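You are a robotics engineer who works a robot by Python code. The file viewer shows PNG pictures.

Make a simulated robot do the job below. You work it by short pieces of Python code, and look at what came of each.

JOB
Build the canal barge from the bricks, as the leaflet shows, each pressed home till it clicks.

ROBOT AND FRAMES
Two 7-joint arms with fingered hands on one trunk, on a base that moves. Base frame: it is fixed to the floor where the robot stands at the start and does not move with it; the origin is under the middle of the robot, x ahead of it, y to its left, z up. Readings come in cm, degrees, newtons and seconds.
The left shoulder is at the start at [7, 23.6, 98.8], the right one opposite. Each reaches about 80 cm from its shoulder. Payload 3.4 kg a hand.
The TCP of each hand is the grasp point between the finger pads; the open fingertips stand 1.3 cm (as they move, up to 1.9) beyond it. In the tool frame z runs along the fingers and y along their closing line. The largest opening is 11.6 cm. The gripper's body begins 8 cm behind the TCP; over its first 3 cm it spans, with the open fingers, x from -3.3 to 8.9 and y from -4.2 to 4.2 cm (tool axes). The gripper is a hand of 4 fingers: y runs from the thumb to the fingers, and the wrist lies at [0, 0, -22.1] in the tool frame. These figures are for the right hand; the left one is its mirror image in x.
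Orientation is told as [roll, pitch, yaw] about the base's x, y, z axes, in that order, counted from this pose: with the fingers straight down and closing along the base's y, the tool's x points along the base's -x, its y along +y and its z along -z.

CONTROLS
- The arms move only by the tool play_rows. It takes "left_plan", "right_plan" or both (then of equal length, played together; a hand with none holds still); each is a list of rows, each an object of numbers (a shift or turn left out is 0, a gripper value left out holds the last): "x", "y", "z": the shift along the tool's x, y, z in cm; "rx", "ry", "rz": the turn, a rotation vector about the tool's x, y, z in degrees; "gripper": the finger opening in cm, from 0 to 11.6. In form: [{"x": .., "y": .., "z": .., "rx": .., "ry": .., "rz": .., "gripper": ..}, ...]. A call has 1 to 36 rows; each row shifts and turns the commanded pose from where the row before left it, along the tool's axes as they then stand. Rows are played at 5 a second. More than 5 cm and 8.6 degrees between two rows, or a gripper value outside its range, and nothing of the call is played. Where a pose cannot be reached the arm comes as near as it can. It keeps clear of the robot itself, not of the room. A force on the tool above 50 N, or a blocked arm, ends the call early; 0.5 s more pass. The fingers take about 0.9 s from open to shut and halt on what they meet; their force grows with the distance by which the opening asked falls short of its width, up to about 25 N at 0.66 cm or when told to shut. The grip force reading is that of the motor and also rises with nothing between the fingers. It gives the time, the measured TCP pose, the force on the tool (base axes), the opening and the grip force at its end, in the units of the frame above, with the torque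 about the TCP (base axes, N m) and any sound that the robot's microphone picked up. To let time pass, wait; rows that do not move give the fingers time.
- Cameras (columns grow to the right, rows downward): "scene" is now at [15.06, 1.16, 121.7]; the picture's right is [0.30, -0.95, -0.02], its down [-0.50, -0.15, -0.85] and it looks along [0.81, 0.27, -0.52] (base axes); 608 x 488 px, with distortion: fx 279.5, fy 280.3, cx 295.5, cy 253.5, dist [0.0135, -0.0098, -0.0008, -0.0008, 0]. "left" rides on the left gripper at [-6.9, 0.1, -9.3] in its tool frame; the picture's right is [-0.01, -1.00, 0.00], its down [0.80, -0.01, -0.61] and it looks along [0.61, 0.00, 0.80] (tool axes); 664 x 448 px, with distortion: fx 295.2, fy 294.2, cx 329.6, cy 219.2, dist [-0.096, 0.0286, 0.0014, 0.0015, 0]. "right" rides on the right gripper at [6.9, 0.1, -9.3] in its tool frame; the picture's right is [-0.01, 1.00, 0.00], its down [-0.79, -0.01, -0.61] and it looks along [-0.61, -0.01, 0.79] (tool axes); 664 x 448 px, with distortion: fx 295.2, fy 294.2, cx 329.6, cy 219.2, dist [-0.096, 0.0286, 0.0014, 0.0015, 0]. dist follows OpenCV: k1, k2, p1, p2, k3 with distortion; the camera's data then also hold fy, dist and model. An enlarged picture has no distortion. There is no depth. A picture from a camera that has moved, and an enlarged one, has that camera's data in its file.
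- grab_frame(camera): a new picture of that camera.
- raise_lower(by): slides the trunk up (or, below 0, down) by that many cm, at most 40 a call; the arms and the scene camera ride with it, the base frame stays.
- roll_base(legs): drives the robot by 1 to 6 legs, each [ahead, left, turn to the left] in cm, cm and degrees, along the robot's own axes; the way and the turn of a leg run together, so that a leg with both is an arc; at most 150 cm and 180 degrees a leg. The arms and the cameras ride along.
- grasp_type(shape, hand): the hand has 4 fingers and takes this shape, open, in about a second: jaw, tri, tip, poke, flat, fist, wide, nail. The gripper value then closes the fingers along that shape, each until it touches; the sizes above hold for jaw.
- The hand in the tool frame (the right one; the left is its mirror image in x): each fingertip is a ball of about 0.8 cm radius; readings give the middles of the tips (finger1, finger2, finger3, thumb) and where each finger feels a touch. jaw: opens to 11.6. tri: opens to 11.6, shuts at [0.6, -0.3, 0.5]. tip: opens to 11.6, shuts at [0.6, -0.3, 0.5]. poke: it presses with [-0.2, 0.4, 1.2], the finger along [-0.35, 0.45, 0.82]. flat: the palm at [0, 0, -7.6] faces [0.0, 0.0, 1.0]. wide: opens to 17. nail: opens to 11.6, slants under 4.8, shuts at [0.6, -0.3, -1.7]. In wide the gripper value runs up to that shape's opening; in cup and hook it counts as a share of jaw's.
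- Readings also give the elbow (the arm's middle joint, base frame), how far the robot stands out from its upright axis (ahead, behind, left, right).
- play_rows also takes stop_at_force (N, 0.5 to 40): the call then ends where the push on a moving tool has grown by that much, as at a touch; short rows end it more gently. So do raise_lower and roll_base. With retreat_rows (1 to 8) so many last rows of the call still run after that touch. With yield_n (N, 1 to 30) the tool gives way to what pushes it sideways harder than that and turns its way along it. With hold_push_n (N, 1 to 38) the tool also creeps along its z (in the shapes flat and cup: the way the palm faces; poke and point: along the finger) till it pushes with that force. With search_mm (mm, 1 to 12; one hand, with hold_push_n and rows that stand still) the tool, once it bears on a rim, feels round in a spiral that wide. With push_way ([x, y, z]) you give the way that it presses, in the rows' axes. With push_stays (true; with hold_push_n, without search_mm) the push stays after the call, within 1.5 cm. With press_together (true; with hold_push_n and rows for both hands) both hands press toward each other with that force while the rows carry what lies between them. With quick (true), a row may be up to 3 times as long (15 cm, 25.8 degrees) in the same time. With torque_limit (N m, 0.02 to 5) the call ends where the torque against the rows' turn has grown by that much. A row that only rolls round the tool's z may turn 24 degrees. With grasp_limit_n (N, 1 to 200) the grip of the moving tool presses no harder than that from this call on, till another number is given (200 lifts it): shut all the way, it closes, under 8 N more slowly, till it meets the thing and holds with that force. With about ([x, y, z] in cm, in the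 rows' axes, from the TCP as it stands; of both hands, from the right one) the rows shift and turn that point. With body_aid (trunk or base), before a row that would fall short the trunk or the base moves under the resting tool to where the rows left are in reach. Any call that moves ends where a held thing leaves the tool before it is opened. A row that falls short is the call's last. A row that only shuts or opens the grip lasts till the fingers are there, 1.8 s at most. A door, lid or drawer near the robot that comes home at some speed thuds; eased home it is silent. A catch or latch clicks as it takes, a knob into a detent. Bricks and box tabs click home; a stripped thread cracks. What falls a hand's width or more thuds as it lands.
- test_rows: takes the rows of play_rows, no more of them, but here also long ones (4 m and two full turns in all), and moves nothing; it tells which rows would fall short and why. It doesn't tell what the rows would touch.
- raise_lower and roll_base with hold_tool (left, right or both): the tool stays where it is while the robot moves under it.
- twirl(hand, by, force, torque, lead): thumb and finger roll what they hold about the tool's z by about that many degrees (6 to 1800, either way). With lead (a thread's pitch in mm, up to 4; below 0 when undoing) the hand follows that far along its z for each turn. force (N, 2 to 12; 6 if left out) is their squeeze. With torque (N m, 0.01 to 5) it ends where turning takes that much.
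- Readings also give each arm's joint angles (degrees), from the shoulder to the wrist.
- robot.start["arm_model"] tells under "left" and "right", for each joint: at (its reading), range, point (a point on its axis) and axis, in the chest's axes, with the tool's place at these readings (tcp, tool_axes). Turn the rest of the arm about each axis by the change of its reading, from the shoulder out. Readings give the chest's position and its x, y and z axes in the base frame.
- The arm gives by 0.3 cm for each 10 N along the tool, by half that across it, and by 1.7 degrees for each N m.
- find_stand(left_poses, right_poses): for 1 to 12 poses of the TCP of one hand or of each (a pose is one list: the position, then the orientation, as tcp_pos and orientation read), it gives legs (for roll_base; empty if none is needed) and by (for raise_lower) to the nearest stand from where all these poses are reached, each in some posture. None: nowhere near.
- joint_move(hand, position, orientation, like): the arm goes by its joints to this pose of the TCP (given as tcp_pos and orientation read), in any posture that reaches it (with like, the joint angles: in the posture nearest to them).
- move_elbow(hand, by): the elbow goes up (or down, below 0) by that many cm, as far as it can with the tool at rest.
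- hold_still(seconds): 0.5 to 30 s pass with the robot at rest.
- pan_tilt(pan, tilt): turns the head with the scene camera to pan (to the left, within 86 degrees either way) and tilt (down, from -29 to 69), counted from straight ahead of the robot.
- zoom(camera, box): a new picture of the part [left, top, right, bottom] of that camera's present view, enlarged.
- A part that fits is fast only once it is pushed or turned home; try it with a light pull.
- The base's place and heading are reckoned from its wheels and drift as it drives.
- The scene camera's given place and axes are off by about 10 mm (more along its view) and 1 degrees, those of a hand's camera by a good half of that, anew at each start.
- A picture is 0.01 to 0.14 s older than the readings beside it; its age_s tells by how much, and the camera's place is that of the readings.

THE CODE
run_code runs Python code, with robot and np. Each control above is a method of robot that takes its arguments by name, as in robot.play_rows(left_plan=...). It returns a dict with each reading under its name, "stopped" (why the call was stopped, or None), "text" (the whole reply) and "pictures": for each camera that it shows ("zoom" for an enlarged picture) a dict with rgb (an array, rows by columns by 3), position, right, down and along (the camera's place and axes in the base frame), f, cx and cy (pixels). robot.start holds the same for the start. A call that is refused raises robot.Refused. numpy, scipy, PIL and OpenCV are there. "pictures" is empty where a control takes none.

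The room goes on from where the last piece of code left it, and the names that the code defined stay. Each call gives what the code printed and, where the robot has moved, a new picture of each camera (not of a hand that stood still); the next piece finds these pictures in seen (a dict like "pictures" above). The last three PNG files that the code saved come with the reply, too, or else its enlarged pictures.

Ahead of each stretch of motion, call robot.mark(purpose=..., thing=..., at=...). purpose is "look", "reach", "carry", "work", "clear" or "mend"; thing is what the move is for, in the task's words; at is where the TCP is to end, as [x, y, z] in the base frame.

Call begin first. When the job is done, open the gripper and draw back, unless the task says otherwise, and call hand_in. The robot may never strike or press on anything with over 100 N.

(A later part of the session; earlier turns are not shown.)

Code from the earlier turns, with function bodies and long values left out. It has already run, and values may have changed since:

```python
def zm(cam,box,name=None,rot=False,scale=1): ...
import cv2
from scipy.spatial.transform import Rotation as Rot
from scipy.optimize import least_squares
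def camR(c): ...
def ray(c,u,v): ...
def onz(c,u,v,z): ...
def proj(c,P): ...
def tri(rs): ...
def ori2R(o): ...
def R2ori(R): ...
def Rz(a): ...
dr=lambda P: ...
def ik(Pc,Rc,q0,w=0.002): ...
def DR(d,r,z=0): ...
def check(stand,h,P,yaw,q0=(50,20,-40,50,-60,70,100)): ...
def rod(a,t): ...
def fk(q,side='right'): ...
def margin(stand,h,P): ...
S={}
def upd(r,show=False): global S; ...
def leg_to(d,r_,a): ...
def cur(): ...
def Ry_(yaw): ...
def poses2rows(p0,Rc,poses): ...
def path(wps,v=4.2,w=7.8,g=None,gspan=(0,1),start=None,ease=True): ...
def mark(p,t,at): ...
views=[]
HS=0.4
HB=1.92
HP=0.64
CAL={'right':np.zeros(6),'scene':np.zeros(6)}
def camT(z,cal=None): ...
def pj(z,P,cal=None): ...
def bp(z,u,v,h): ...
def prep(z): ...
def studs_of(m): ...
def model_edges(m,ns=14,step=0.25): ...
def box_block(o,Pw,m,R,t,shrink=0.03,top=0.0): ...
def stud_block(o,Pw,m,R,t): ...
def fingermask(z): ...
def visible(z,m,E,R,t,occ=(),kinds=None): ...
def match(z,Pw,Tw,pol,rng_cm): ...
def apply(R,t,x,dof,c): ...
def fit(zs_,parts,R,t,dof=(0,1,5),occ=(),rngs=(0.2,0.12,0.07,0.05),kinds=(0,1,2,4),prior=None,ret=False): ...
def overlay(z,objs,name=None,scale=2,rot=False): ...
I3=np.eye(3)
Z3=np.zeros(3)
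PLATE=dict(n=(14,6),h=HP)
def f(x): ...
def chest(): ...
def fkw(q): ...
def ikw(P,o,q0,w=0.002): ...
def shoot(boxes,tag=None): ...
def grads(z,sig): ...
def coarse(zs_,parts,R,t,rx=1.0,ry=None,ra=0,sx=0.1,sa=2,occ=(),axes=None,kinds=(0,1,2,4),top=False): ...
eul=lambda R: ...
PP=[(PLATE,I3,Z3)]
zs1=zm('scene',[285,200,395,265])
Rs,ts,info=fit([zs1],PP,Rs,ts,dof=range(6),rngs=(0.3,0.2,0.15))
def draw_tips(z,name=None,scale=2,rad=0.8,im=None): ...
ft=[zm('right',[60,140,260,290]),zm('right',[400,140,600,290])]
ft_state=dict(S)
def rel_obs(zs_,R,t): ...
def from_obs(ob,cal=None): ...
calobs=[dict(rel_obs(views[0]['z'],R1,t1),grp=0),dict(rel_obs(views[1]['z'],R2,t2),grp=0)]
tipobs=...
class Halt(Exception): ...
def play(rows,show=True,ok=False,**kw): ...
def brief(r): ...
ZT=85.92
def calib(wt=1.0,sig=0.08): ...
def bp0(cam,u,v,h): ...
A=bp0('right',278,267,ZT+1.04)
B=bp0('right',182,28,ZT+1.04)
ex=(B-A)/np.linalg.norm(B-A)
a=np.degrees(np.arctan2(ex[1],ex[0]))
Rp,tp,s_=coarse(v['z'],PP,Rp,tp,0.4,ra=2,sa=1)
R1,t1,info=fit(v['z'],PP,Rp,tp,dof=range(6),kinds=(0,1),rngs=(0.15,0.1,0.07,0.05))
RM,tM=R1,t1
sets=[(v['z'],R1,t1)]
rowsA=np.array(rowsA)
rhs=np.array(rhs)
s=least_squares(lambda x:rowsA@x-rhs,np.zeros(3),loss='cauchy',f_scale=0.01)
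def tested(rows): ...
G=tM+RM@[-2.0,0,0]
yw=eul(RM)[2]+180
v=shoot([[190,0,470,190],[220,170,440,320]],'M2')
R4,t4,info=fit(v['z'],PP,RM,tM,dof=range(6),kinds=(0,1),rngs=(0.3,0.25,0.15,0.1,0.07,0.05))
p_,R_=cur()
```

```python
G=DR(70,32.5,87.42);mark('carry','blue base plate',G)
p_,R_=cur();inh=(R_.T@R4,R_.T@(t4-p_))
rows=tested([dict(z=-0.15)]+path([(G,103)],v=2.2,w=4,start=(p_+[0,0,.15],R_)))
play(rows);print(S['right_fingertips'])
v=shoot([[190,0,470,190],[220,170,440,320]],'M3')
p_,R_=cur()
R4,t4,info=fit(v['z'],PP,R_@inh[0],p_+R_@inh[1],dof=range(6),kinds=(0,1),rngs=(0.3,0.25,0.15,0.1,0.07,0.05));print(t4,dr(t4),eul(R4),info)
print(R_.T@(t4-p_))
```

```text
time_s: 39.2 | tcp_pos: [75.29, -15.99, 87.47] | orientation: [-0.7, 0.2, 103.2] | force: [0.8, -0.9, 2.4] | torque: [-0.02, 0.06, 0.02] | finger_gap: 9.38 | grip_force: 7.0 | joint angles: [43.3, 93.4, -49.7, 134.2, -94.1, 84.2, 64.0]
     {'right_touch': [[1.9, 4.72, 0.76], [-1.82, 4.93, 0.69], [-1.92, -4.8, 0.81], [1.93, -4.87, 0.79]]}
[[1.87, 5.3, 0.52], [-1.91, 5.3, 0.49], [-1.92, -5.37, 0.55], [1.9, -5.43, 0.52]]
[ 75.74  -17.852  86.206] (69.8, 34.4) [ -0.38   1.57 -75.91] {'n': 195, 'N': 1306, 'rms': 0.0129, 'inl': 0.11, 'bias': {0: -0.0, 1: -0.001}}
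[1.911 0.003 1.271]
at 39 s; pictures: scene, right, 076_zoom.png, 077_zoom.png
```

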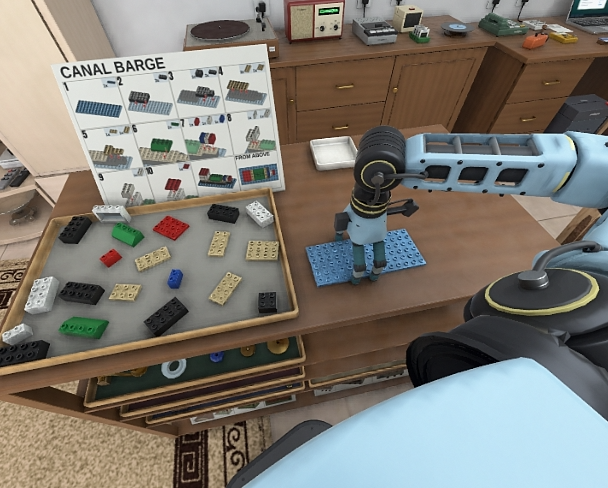

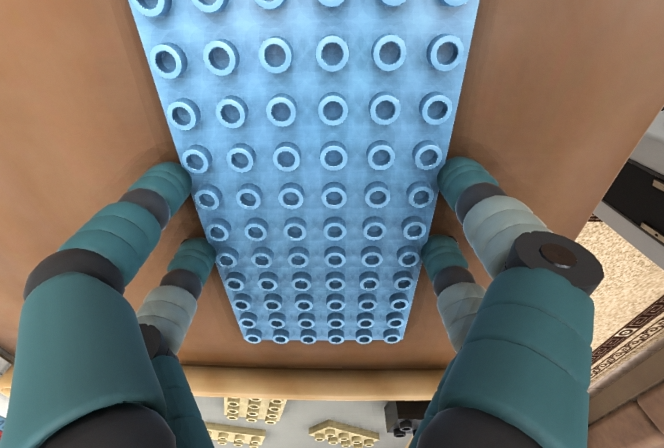

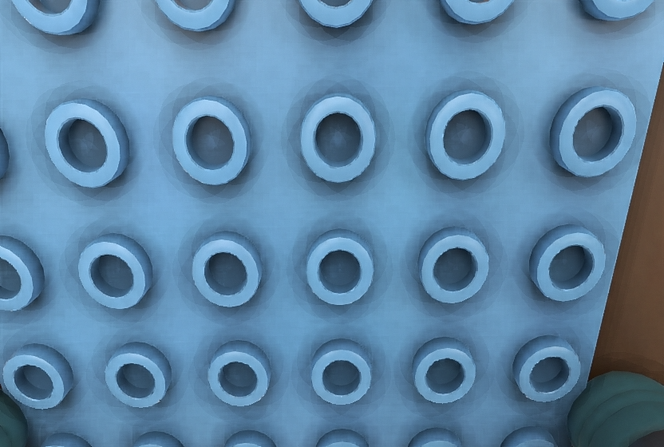

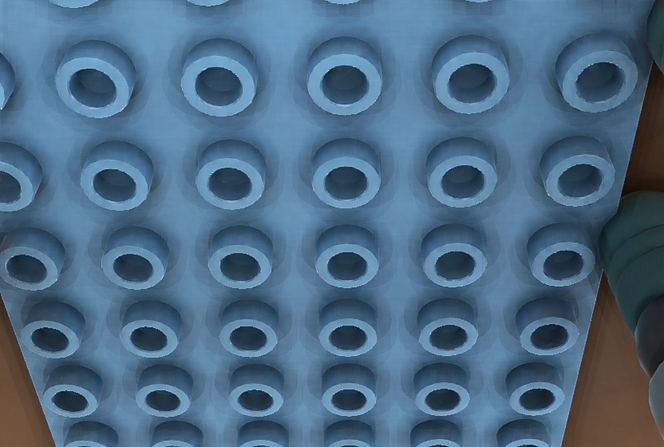

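```python
z=v['z'][0];print(R_.T@(np.array(z['position'])-p_),R_.T@np.array(z['along']),R_.T@np.array(z['right']))
for vv in views[:-1]:
    z=vv['z'][0];Rr=ori2R(vv['o']);print(vv['tag'],Rr.T@(np.array(z['position'])-vv['p']),Rr.T@np.array(z['along']),Rr.T@np.array(z['right']))
Ra,ta,s_=coarse(v['z'],PP,R_@inh[0],p_+R_@inh[1],0.6,ra=1,sa=1);print(ta,s_)
R4,t4,info=fit(v['z'],PP,Ra,ta,dof=range(6),kinds=(0,1),rngs=(0.15,0.1,0.07,0.05));print(t4,dr(t4),eul(R4),info)
print(R_.T@(t4-p_))
overlay(v['z'][1],[(PLATE,R4,t4)],'z1.png');
```

```text
[ 6.995  0.023 -9.097] [-0.606 -0.006  0.796] [-0.009  1.     0.001]
P1 [ 6.775 -0.017 -9.082] [-0.608 -0.006  0.794] [-0.009  1.     0.001]
P2 [ 6.769  0.02  -9.272] [-0.607 -0.006  0.795] [-0.009  1.     0.001]
P3 [ 6.851  0.071 -9.21 ] [-0.608 -0.006  0.794] [-0.01  1.   -0.  ]
P4 [ 6.848  0.077 -9.304] [-0.606 -0.005  0.796] [-0.008  1.     0.   ]
M1 [ 6.873 -0.008 -9.282] [-0.609 -0.006  0.793] [-0.009  1.     0.   ]
M2 [ 6.791  0.042 -9.266] [-0.606 -0.008  0.795] [-0.008  1.     0.003]
[ 75.904 -18.321  86.19 ] 0.42
[ 75.913 -18.127  85.924] (69.9, 34.7) [  0.    -0.05 -76.28] {'n': 1174, 'N': 1296, 'rms': 0.0041, 'inl': 0.9, 'bias': {0: -0.0, 1: 0.008}}
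[ 2.217 -0.099  1.555]
at 39 s; pictures: z1.png
```

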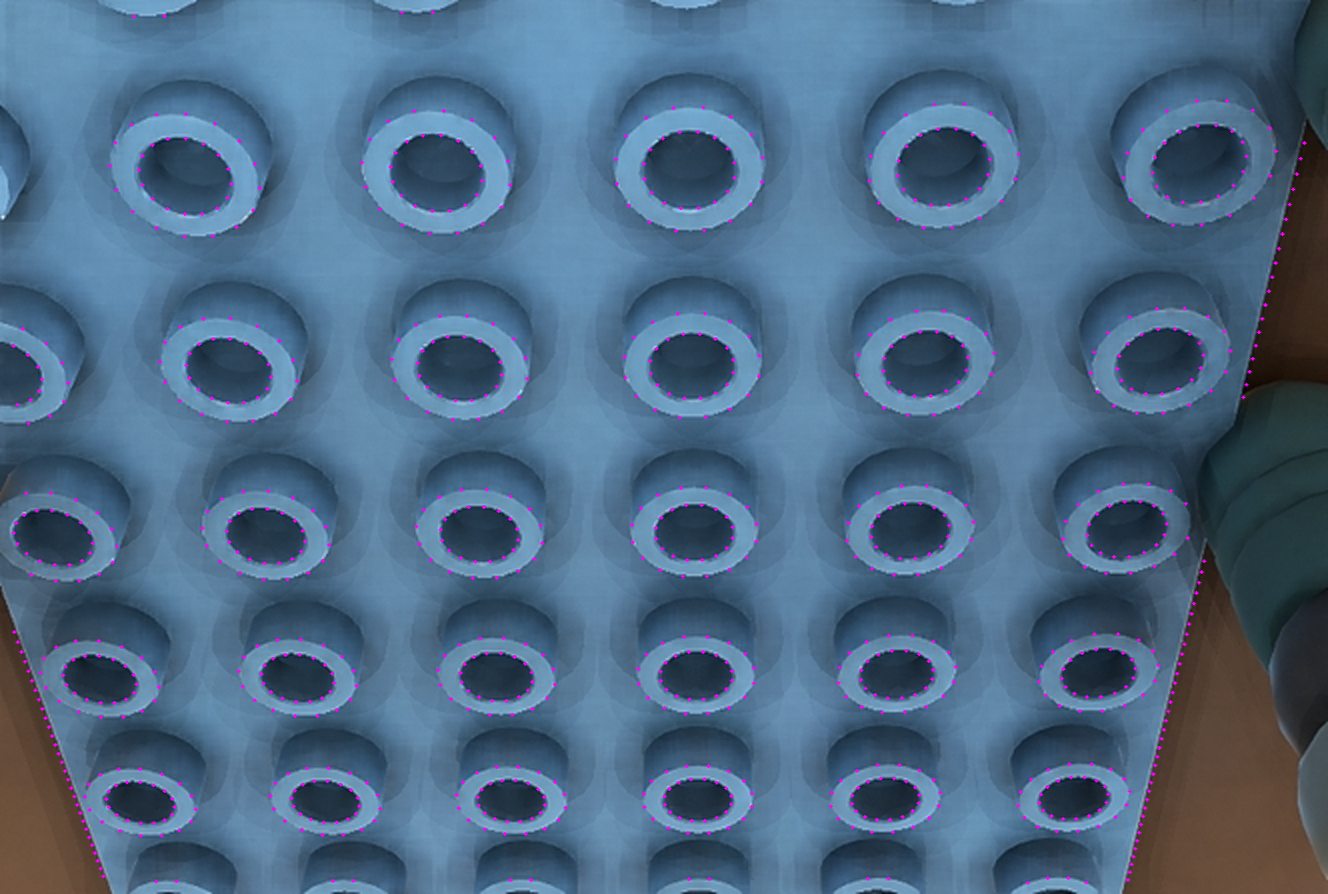

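```python
CT=np.array([6.86,0.06,-9.26]);al=np.array([-0.6075,-0.006,0.7945]);ri=np.array([-0.0088,1,0.0008]);al/=np.linalg.norm(al);ri-=al*(ri@al);ri/=np.linalg.norm(ri)
CR=np.array([ri,np.cross(al,ri),al])      # camera axes in tool frame (rows)
def tool_from(z):
    Rg=camR(z);U,_,Vt=np.linalg.svd(Rg);Rg=U@Vt;R=Rg.T@CR;return np.array(z['position'])-R@CT,R
CTlog=[]
def cur():
    if '_pose' not in S:
        z=S['pictures'].get('right') if S.get('pictures') else None
        if z is None: z=robot.grab_frame(camera='right')['pictures']['right']
        S['_pose']=tool_from(z);CTlog.append(S['_pose'][1].T@(S['_pose'][0]-np.array(S['right_tcp_pos'])))
    return S['_pose'][0].copy(),S['_pose'][1].copy()
def brief(r):
    keys=['stopped','time_s','right_tcp_pos','right_orientation','right_contact_force','right_wrist_torque','right_finger_gap','right_grip_force','right_joint angles']
    print(' | '.join(f"{k.replace('right_','').replace('contact_','').replace('wrist_','')}: {r.get(k)}" for k in keys if r.get(k) is not None))
    known=set(robot.start.keys())|{'_pose','left_mean force'}
    ex={k:v for k,v in r.items() if k not in known and 'allow a turn' not in k and not k.startswith('stopped')}
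    if ex: print('    ',ex)
pt,Rt=tool_from(ft[0]);T_=np.array(ft_state['right_fingertips'])
tipobs=[(ft[0],pt+Rt@T_[3],(565,273)),(ft[0],pt+Rt@T_[2],(762,682)),(ft[1],pt+Rt@T_[0],(606,242)),(ft[1],pt+Rt@T_[1],(446,662))]
print(list(S['pictures'].keys()),cur()[0],R2ori(cur()[1]))
p_,R_=cur();mark('clear','blue base plate',p_+[0,0,13])
play([dict(gripper=11.0),dict(z=-1.0),dict(z=-2.5),dict(z=-3.5),dict(z=-3.5),dict(z=-2.5)])
v=shoot([[200,0,460,175],[230,140,430,275]],'M4')
R5,t5,info=fit(v['z'],PP,R4,t4,dof=range(6),kinds=(0,1),rngs=(0.15,0.1,0.07,0.05));print(t5,dr(t5),eul(R5),info)
calobs.append(dict(rel_obs(v['z'],R5,t5),grp=2))
mark('reach','black 2x4 brick',DR(64,-4,88))
L=leg_to(26,-18.5,12);print(L)
upd(robot.roll_base(legs=[L]),True)
print(S['robot x, y, heading'],dr(np.r_[S['robot x, y, heading'][:2],0]),dr(S['right_tcp_pos']))
upd(robot.grasp_type(shape='tip',hand='right'),True);print(S['right_fingertips'])
```

```text
[] [ 75.37  -16.133  87.292] [ -0.734   0.333 103.195]
time_s: 42.3 | tcp_pos: [75.3, -15.93, 100.03] | orientation: [-0.7, 0.2, 103.2] | force: [-0.6, 0.0, 0.6] | torque: [-0.01, 0.01, -0.04] | finger_gap: 11.07 | grip_force: 0.1 | joint angles: [55.0, 87.3, -33.0, 130.6, -77.9, 108.1, 66.2]
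[ 75.976 -18.165  85.99 ] (69.9, 34.8) [ -0.09   0.03 -76.4 ] {'n': 1735, 'N': 2005, 'rms': 0.0047, 'inl': 0.86, 'bias': {0: -0.001, 1: 0.008}}
[9.099749676185098, 29.794979823696035, -10.0]
time_s: 45.3 | tcp_pos: [65.79, 7.43, 100.14] | orientation: [-0.3, 0.0, 93.5] | force: [0.4, 0.1, -0.8] | torque: [0.0, 0.0, -0.01] | finger_gap: 11.07 | grip_force: 0.0 | joint angles: [53.8, 91.9, -34.6, 129.5, -77.0, 103.8, 61.7]
[20.9, 24.59, 25.5] (25.9, -19.3) (65.8, 7.6)
time_s: 46.2 | tcp_pos: [65.81, 7.44, 100.13] | orientation: [-0.3, 0.1, 93.5] | force: [0.0, 0.0, -0.8] | torque: [-0.01, -0.01, 0.0] | finger_gap: 11.58 | grip_force: 0.2 | joint angles: [53.8, 91.9, -34.6, 129.5, -77.1, 103.8, 61.8]
[[1.83, 6.63, 0.52], [-1.94, 6.57, 0.49], [-1.93, -6.61, 0.46], [1.91, -6.63, 0.54]]
at 46 s; pictures: scene, right, left, 081_zoom.png, 082_zoom.png
```

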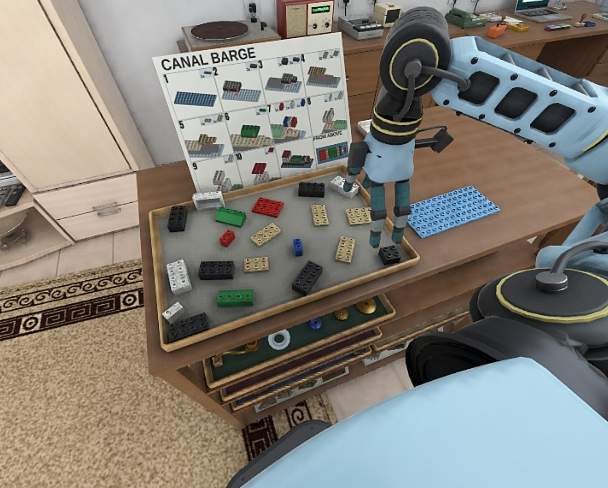

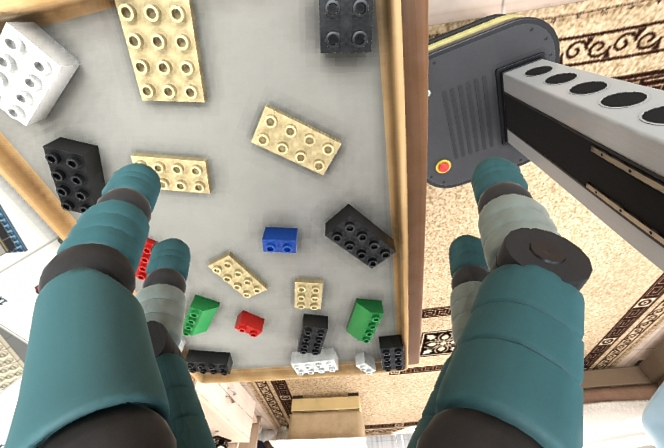

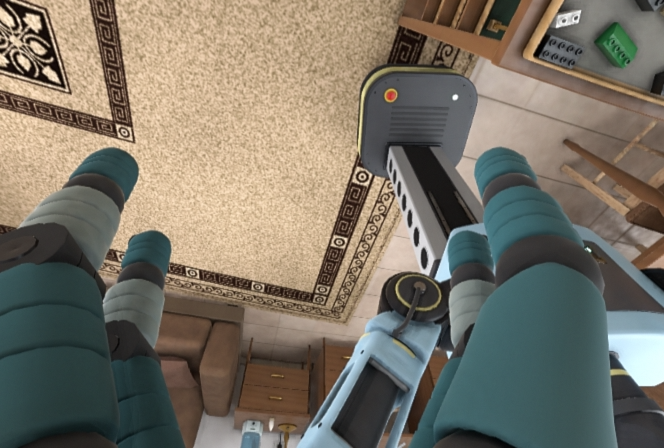

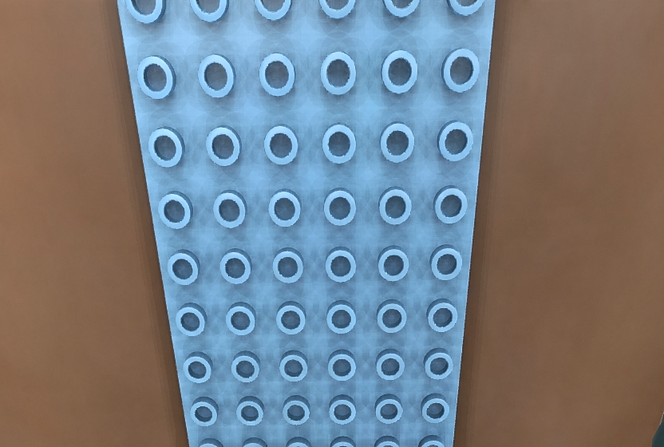

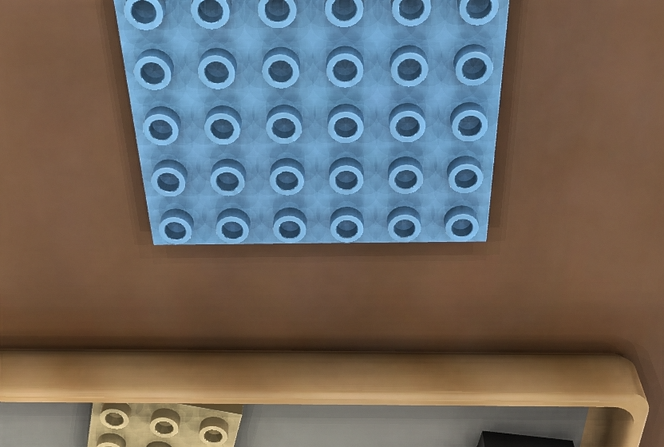

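```python
M24=lambda:dict(n=(4,2),h=HB);
MOD={'k1':M24(),'k2':M24(),'k3':M24(),'k4':M24(),'k5':M24(),'k22':dict(n=(2,2),h=HB),'w1':M24(),'w2':M24(),
'w12':dict(n=(2,1),h=HB),'r12':dict(n=(2,1),h=HB),'b12':dict(n=(2,1),h=HB),'win':dict(n=(4,1),h=2*HB),
'g1':dict(n=(4,2),h=HB,slope=True),'g2':dict(n=(4,2),h=HB,slope=True),'r34':dict(n=(4,3),h=HP),'t34':dict(n=(4,3),h=HP),
'ta':dict(n=(4,2),h=HP),'tb':dict(n=(4,2),h=HP),'tc':dict(n=(4,2),h=HP),'t23':dict(n=(3,2),h=HP)}
vW=shoot([[240,85,360,185],[305,190,415,280],[195,215,345,345],[280,270,410,385],[100,0,230,110],[305,0,400,70]],'W0')
# tan 2x4 'tc' gives the floor height
def init_from(z_or_cam,pa,pb,h,m,zf):
    """pa,pb: pixel of two diagonal/line end studs; returns candidates"""
    A=bp0(z_or_cam,*pa,zf+h+HS);B=bp0(z_or_cam,*pb,zf+h+HS);return A,B
A=bp0('right',269,124,87.4);B=bp0('right',327,152,87.4);print(np.linalg.norm(B-A))
a=np.degrees(np.arctan2(*(B-A)[[1,0]]));c=bp0('right',296,141,87.4);c[2]=86.36
R,t,s_=coarse(vW['z'][:1],[(MOD['tc'],I3,Z3)],Rz(a),c,0.6,ra=6);print(t,s_)
R,t,info=fit(vW['z'][:1],[(MOD['tc'],I3,Z3)],R,t,dof=(0,1,2,5));print(t,eul(R),info)
overlay(vW['z'][0],[(MOD['tc'],R,t)],'z1.png');
zS=zm('scene',[145,160,425,355],'z2.png',scale=2);zS['cam']='scene'
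```

```text
4.867797728781586
[67.921  9.339 86.36 ] 0.92
[67.964  9.346 86.402] [  0.    0.  154.9] {'n': 280, 'N': 302, 'rms': 0.0044, 'inl': 0.93, 'bias': {0: -0.002, 1: 0.007}}
at 46 s; pictures: z1.png, z2.png
```

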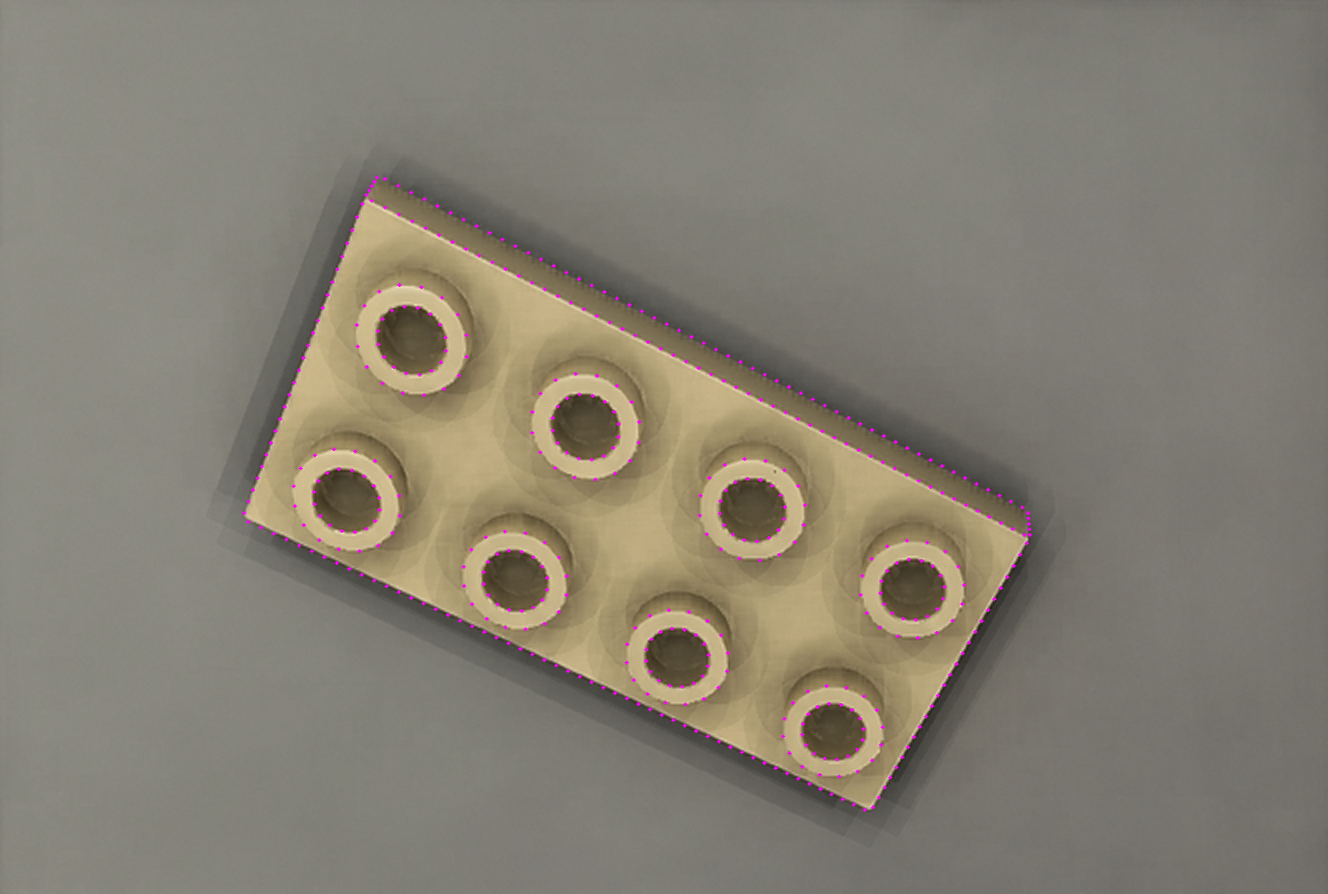

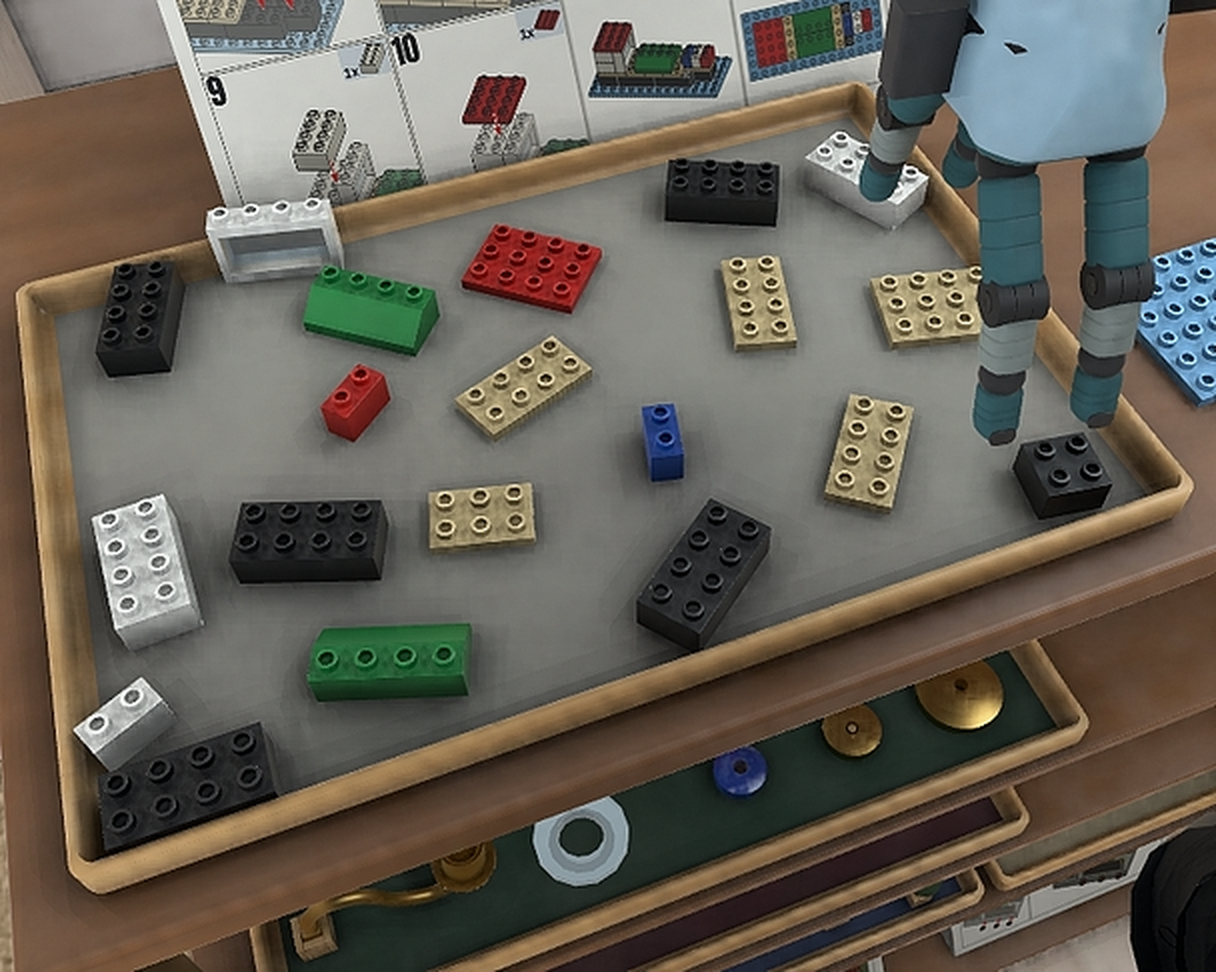

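```python
ZF=86.40
ini={'k1':((126,270),(112,334),(134,302)),'k2':((252,511),(362,509),(306,525)),'k3':((116,783),(244,741),(183,780)),'k4':((716,513),(662,594),(704,560)),
'k5':((680,163),(766,166),(723,174)),'k22':((1044,451),(1076,443),(1068,460)),'w1':((110,520),(128,603),(137,555)),'w2':((840,137),(911,172),(868,161)),
'w12':((96,723),(133,696),(114,709)),'r12':((342,397),(362,373),(352,385)),'b12':((661,412),(665,438),(663,425)),'win':((220,212),(313,203),(266,208)),
'g1':((329,271),(414,291),(371,281)),'g2':((445,653),(326,658),(385,656)),'r34':((502,230),(583,247),(531,258)),'t34':((889,281),(978,272),(942,298)),
'ta':((475,394),(550,345),(522,378)),'tb':((738,263),(747,328),(757,295)),'tc':((865,404),(844,479),(871,445)),'t23':((445,499),(514,493),(480,510))}
h2=lambda p:((p[0]+.5)/2-.5,(p[1]+.5)/2-.5)
def scene_init():
    B={}
    for k,(a,b,c) in ini.items():
        m=MOD[k];H=ZF+m['h']+HS;A,B_,C=[bp(zS,*h2(p),H) for p in(a,b,c)]
        R=Rz(np.degrees(np.arctan2(*(B_-A)[[1,0]])));C[2]=ZF
        if m.get('slope'): C=C-R[:,1]*0.8
        B[k]=(R,C)
    return B
BR=scene_init()
off=t-BR['tc'][1];off[2]=0;print(off)
HBk={}
for k in ['tc','k4','b12','t23','ta','r12','k2','g2','t34','k22']:
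    R,c=BR[k];P_=[(MOD[k],I3,Z3)];oc=[(MOD[j],BR[j][0],BR[j][1]+off) for j in BR if j!=k and np.linalg.norm(BR[j][1]-c)<9]
    R,c,s_=coarse(vW['z'],P_,R,c+off,0.8,ra=4,occ=oc)
    R,c,info=fit(vW['z'],P_,R,c,dof=(0,1,5),occ=oc,rngs=(0.15,0.1,0.07));HBk[k]=(R,c);print(k,c,eul(R)[2],s_,info['inl'],info['n'],(c-BR[k][1]))
def fs(x):
    e=[x[:3]*.5,x[3:]*.5]
    for k,(R,c) in HBk.items():
        m=MOD[k];C=c+R@[0,.8*bool(m.get('slope')),m['h']+HS];e.append(pj(zS,C,x)[0]-h2(ini[k][2]))
    return np.concatenate(e)
s=least_squares(fs,np.zeros(6),loss='soft_l1');print(s.x,s.fun.round(1));CAL['scene']=s.x.copy()
```

```text
[0.026 0.594 0.   ]
tc [67.964  9.347 86.4  ] 154.9 0.96 0.95 288 [0.026 0.595 0.   ]
k4 [61.888 18.538 86.4  ] 139.73 0.71 0.73 427 [-0.098  0.547  0.   ]
b12 [69.612 19.197 86.4  ] 179.61 0.7 0.73 111 [-0.092  0.746  0.   ]
t23 [66.911 28.131 86.4  ] -91.83 0.89 0.87 401 [-0.239  0.819  0.   ]
ta [74.721 25.472 86.4  ] -55.73 0.85 0.87 272 [-0.172  0.836  0.   ]
r12 [74.423 33.727 86.4  ] -36.44 0.6 0.52 78 [-0.169  1.013  0.   ]
k2 [66.345 35.831 86.4  ] -97.38 0.85 0.49 358 [-0.279  1.023  0.   ]
g2 [59.94  32.307 86.4  ] 83.83 0.58 0.33 150 [-0.375  0.804  0.   ]
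t34 [76.985  3.176 86.4  ] -90.91 0.94 0.86 380 [0.048 0.792 0.   ]
k22 [64.772  1.022 86.4  ] -85.76 0.67 0.92 133 [0.127 0.425 0.   ]
[ 0.207 -0.548 -0.987 -0.729 -0.902 -0.592] [ 0.1 -0.3 -0.5 -0.4 -0.5 -0.3 -0.1 -0.2  0.3 -0.3 -0.1  0.1  0.2  0.1
  0.9  0.   0.3 -0.3 -0.7 -0.  -0.2  0.5 -0.3  0.3 -0.1 -0.1]
at 46 s; pictures: none, as the robot has not moved
```

```python
BR=scene_init()
def zoom_at(cam,P,rad,minw=104):
    c=dict(seen[cam] if 'camnow' not in S or cam not in S['camnow'] else S['camnow'][cam],cam=cam)
    R,o=camT(c);q=R@(np.array(P)-o);L=np.linalg.norm(q)
    K=np.array([[c['f'],0,c['cx']],[0,c['fy'],c['cy']],[0,0,1.]])
    dirs=np.array([[1,0,0],[-1,0,0],[0,1,0],[0,-1,0],[0,0,1],[0,0,-1]])*rad
    uv=cv2.projectPoints(q+dirs,np.zeros(3),np.zeros(3),K,np.array(c['dist'],float))[0][:,0]
    H,W=c['rgb'].shape[:2];lo_=uv.min(0);hi_=uv.max(0);mid=(lo_+hi_)/2;w=max(hi_[0]-lo_[0],(hi_[1]-lo_[1])*W/H,minw);w=min(w,W);h=w*H/W
    x0=np.clip(mid[0]-w/2,0,W-w);y0=np.clip(mid[1]-h/2,0,H-h)
    z=zm(cam,[x0,y0,x0+w,y0+h]);z['cam']=cam;return z
for k in BR:
    R,c=BR[k];P_=[(MOD[k],I3,Z3)];oc=[(MOD[j],)+BR[j] for j in BR if j!=k and np.linalg.norm(BR[j][1]-c)<9]
    z=zoom_at('scene',c,5)
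    R,c,s_=coarse([z],P_,R,c,0.3,ra=4,occ=oc)
    R,c,info=fit([z],P_,R,c,dof=(0,1,5),occ=oc,rngs=(0.15,0.1));BR[k]=(R,c)
    print(k,dr(c),round(eul(R)[2],1),s_,info['inl'],info['n'],(c-HBk[k][1]).round(2) if k in HBk else '')
z=zoom_at('scene',t5,13);Rb,tb_,s_=coarse([z],PP,R5,np.r_[t5[:2],ZT],0.7,ra=1,sa=.5);Rb,tb_,info=fit([z],PP,Rb,tb_,rngs=(0.15,0.1));print('plate',tb_,dr(tb_),eul(Rb),info)
overlay(z,[(PLATE,Rb,tb_)],'z2.png');
# tray rim (inner top edge) and floor corners
rim=[bp(zS,*h2(p),88.3) for p in [(27,292),(857,93),(1179,487),(92,868)]];print([dr(p) for p in rim])
flo=[bp(zS,*h2(p),ZF) for p in [(53,316),(848,118),(1148,493)]];print([dr(p) for p in flo])
overlay(zS,[(MOD[k],)+BR[k] for k in BR],'z1.png');
```

```text
k1 (90.0, -25.3) 177.9 0.77 0.58 250 
k2 (72.7, -20.0) -97.2 0.82 0.74 271 [0.02 0.03 0.  ]
k3 (62.6, -26.8) -77.3 0.81 0.77 290 
k4 (64.5, -4.1) 140.0 0.72 0.68 255 [ 0.04 -0.05  0.  ]
k5 (87.9, 6.9) -103.2 0.73 0.49 236 
k22 (63.4, 13.7) -85.9 0.73 0.65 153 [ 0.07 -0.08  0.  ]
w1 (73.9, -27.2) -164.2 0.88 0.93 300 
w2 (85.9, 14.9) -139.2 0.72 0.63 174 
w12 (66.5, -28.9) -51.0 0.92 0.88 95 
r12 (80.1, -16.2) -35.4 0.65 0.65 95 [-0.05  0.08  0.  ]
b12 (72.2, -3.0) 179.8 0.74 0.68 101 [0.01 0.   0.  ]
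win (92.1, -17.6) -90.1 0.81 0.86 192 
g1 (86.1, -14.1) -116.0 0.64 0.57 158 
g2 (65.7, -18.0) 84.0 0.64 0.69 178 [ 0.01 -0.02  0.  ]
r34 (86.7, -5.0) -117.0 0.8 0.76 350 
t34 (75.7, 14.2) -90.8 0.7 0.72 298 [ 0.02 -0.01  0.  ]
ta (78.5, -8.0) -55.7 0.88 0.91 280 [-0.01  0.04  0.  ]
tb (79.6, 5.4) 176.8 0.9 0.85 265 
tc (68.4, 6.2) 155.0 0.82 0.95 287 [ 0.05 -0.05  0.  ]
t23 (71.5, -12.4) -91.7 0.93 0.9 218 [0.01 0.02 0.  ]
plate [ 76.215 -17.819  85.92 ] (70.3, 34.5) [ -0.09   0.03 -76.11] {'n': 2059, 'N': 2532, 'rms': 0.0191, 'inl': 0.5, 'bias': {0: 0.026, 1: 0.004}}
[(93.1, -30.6), (92.3, 17.6), (60.4, 17.7), (60.5, -30.6)]
[(93.0, -30.0), (92.5, 17.4), (61.5, 17.6)]
at 46 s; pictures: z2.png, z1.png
```

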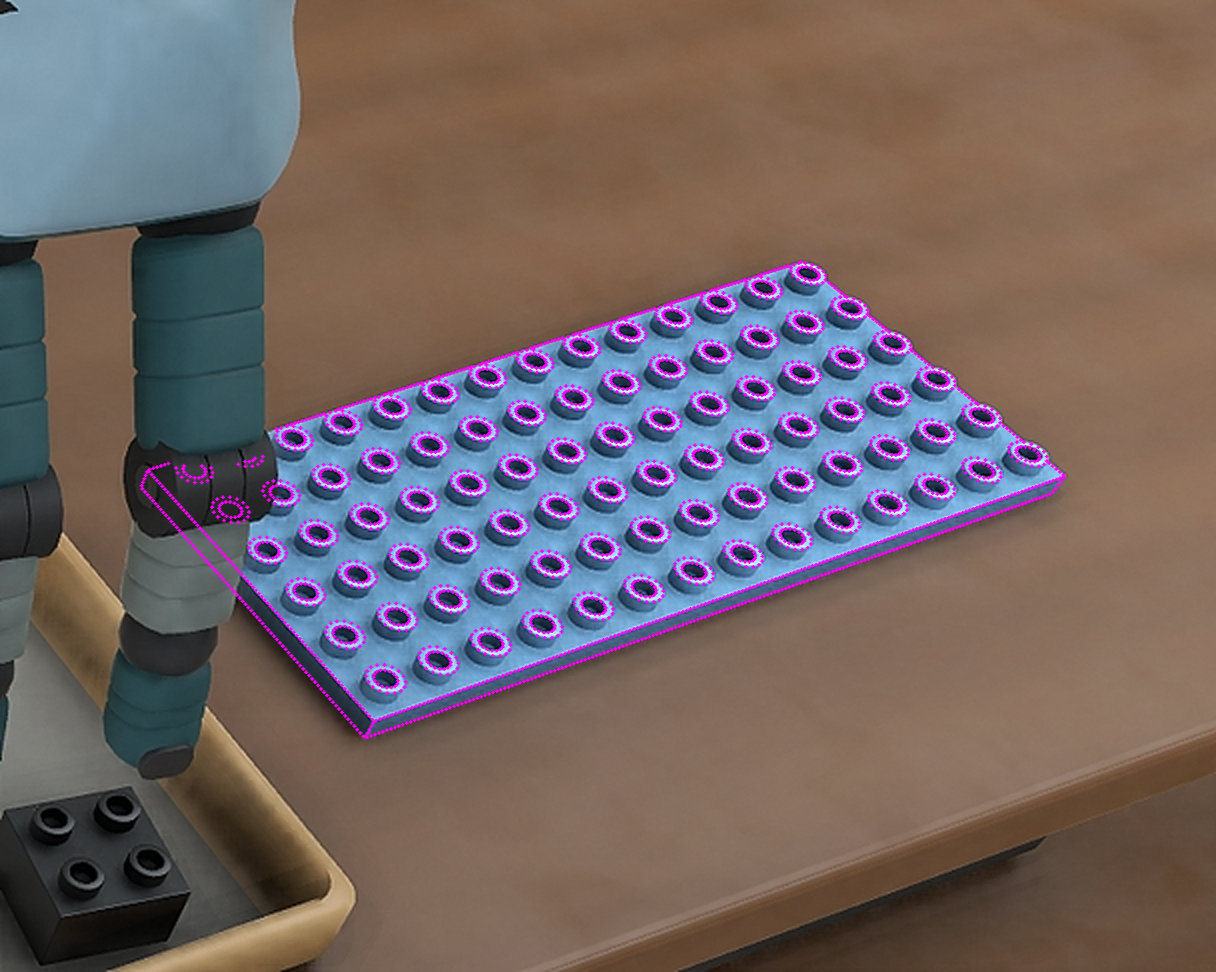

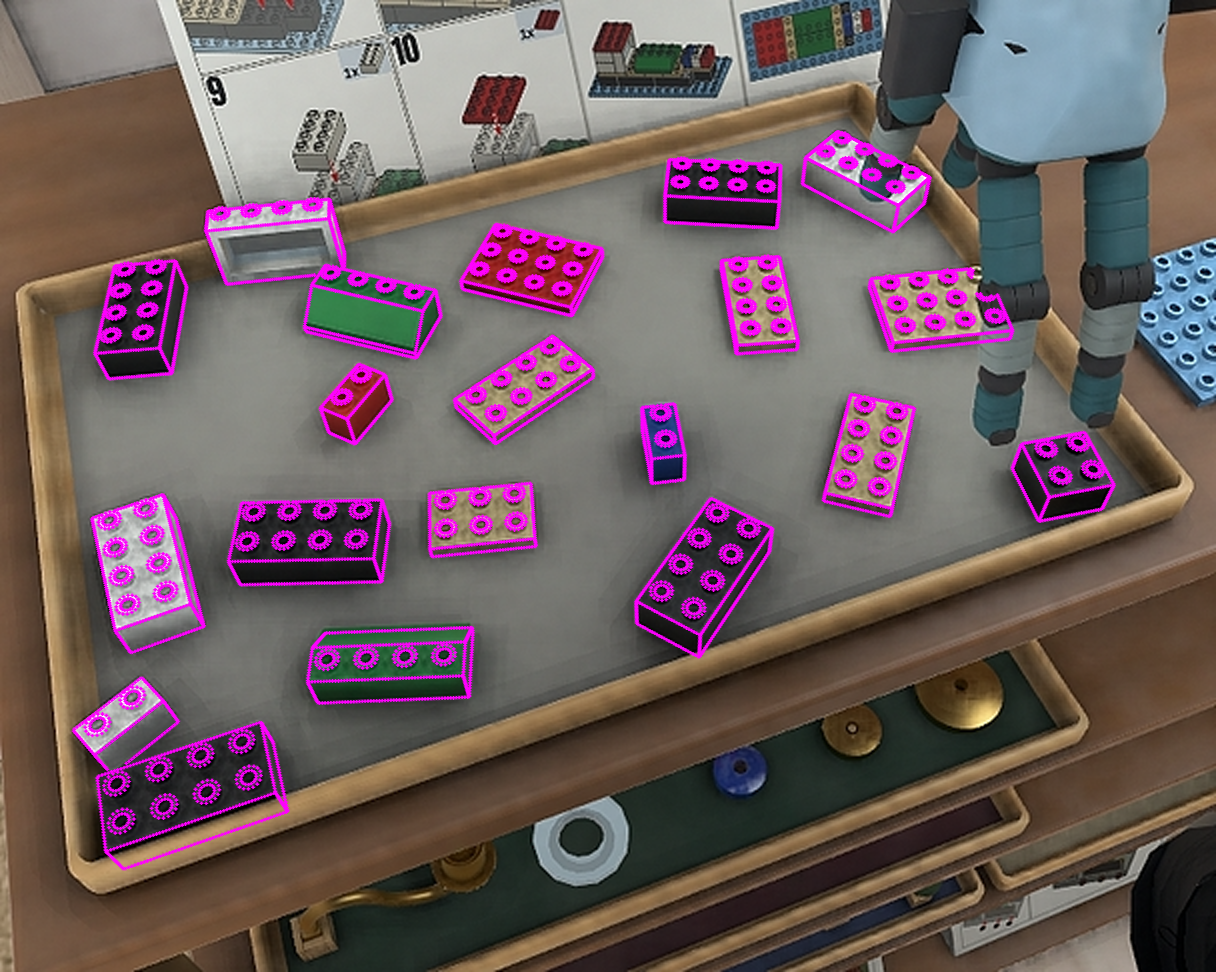

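```python
za=zm('scene',[148,285,238,357],'z1.png',scale=2);za['cam']='scene'
zb=zm('scene',[145,175,255,245],'z2.png',scale=2);zb['cam']='scene'
zc=zm('right',[330,310,440,395],'z3.png',scale=2,rot=True)
```

```text
at 46 s; pictures: z1.png, z2.png, z3.png
```

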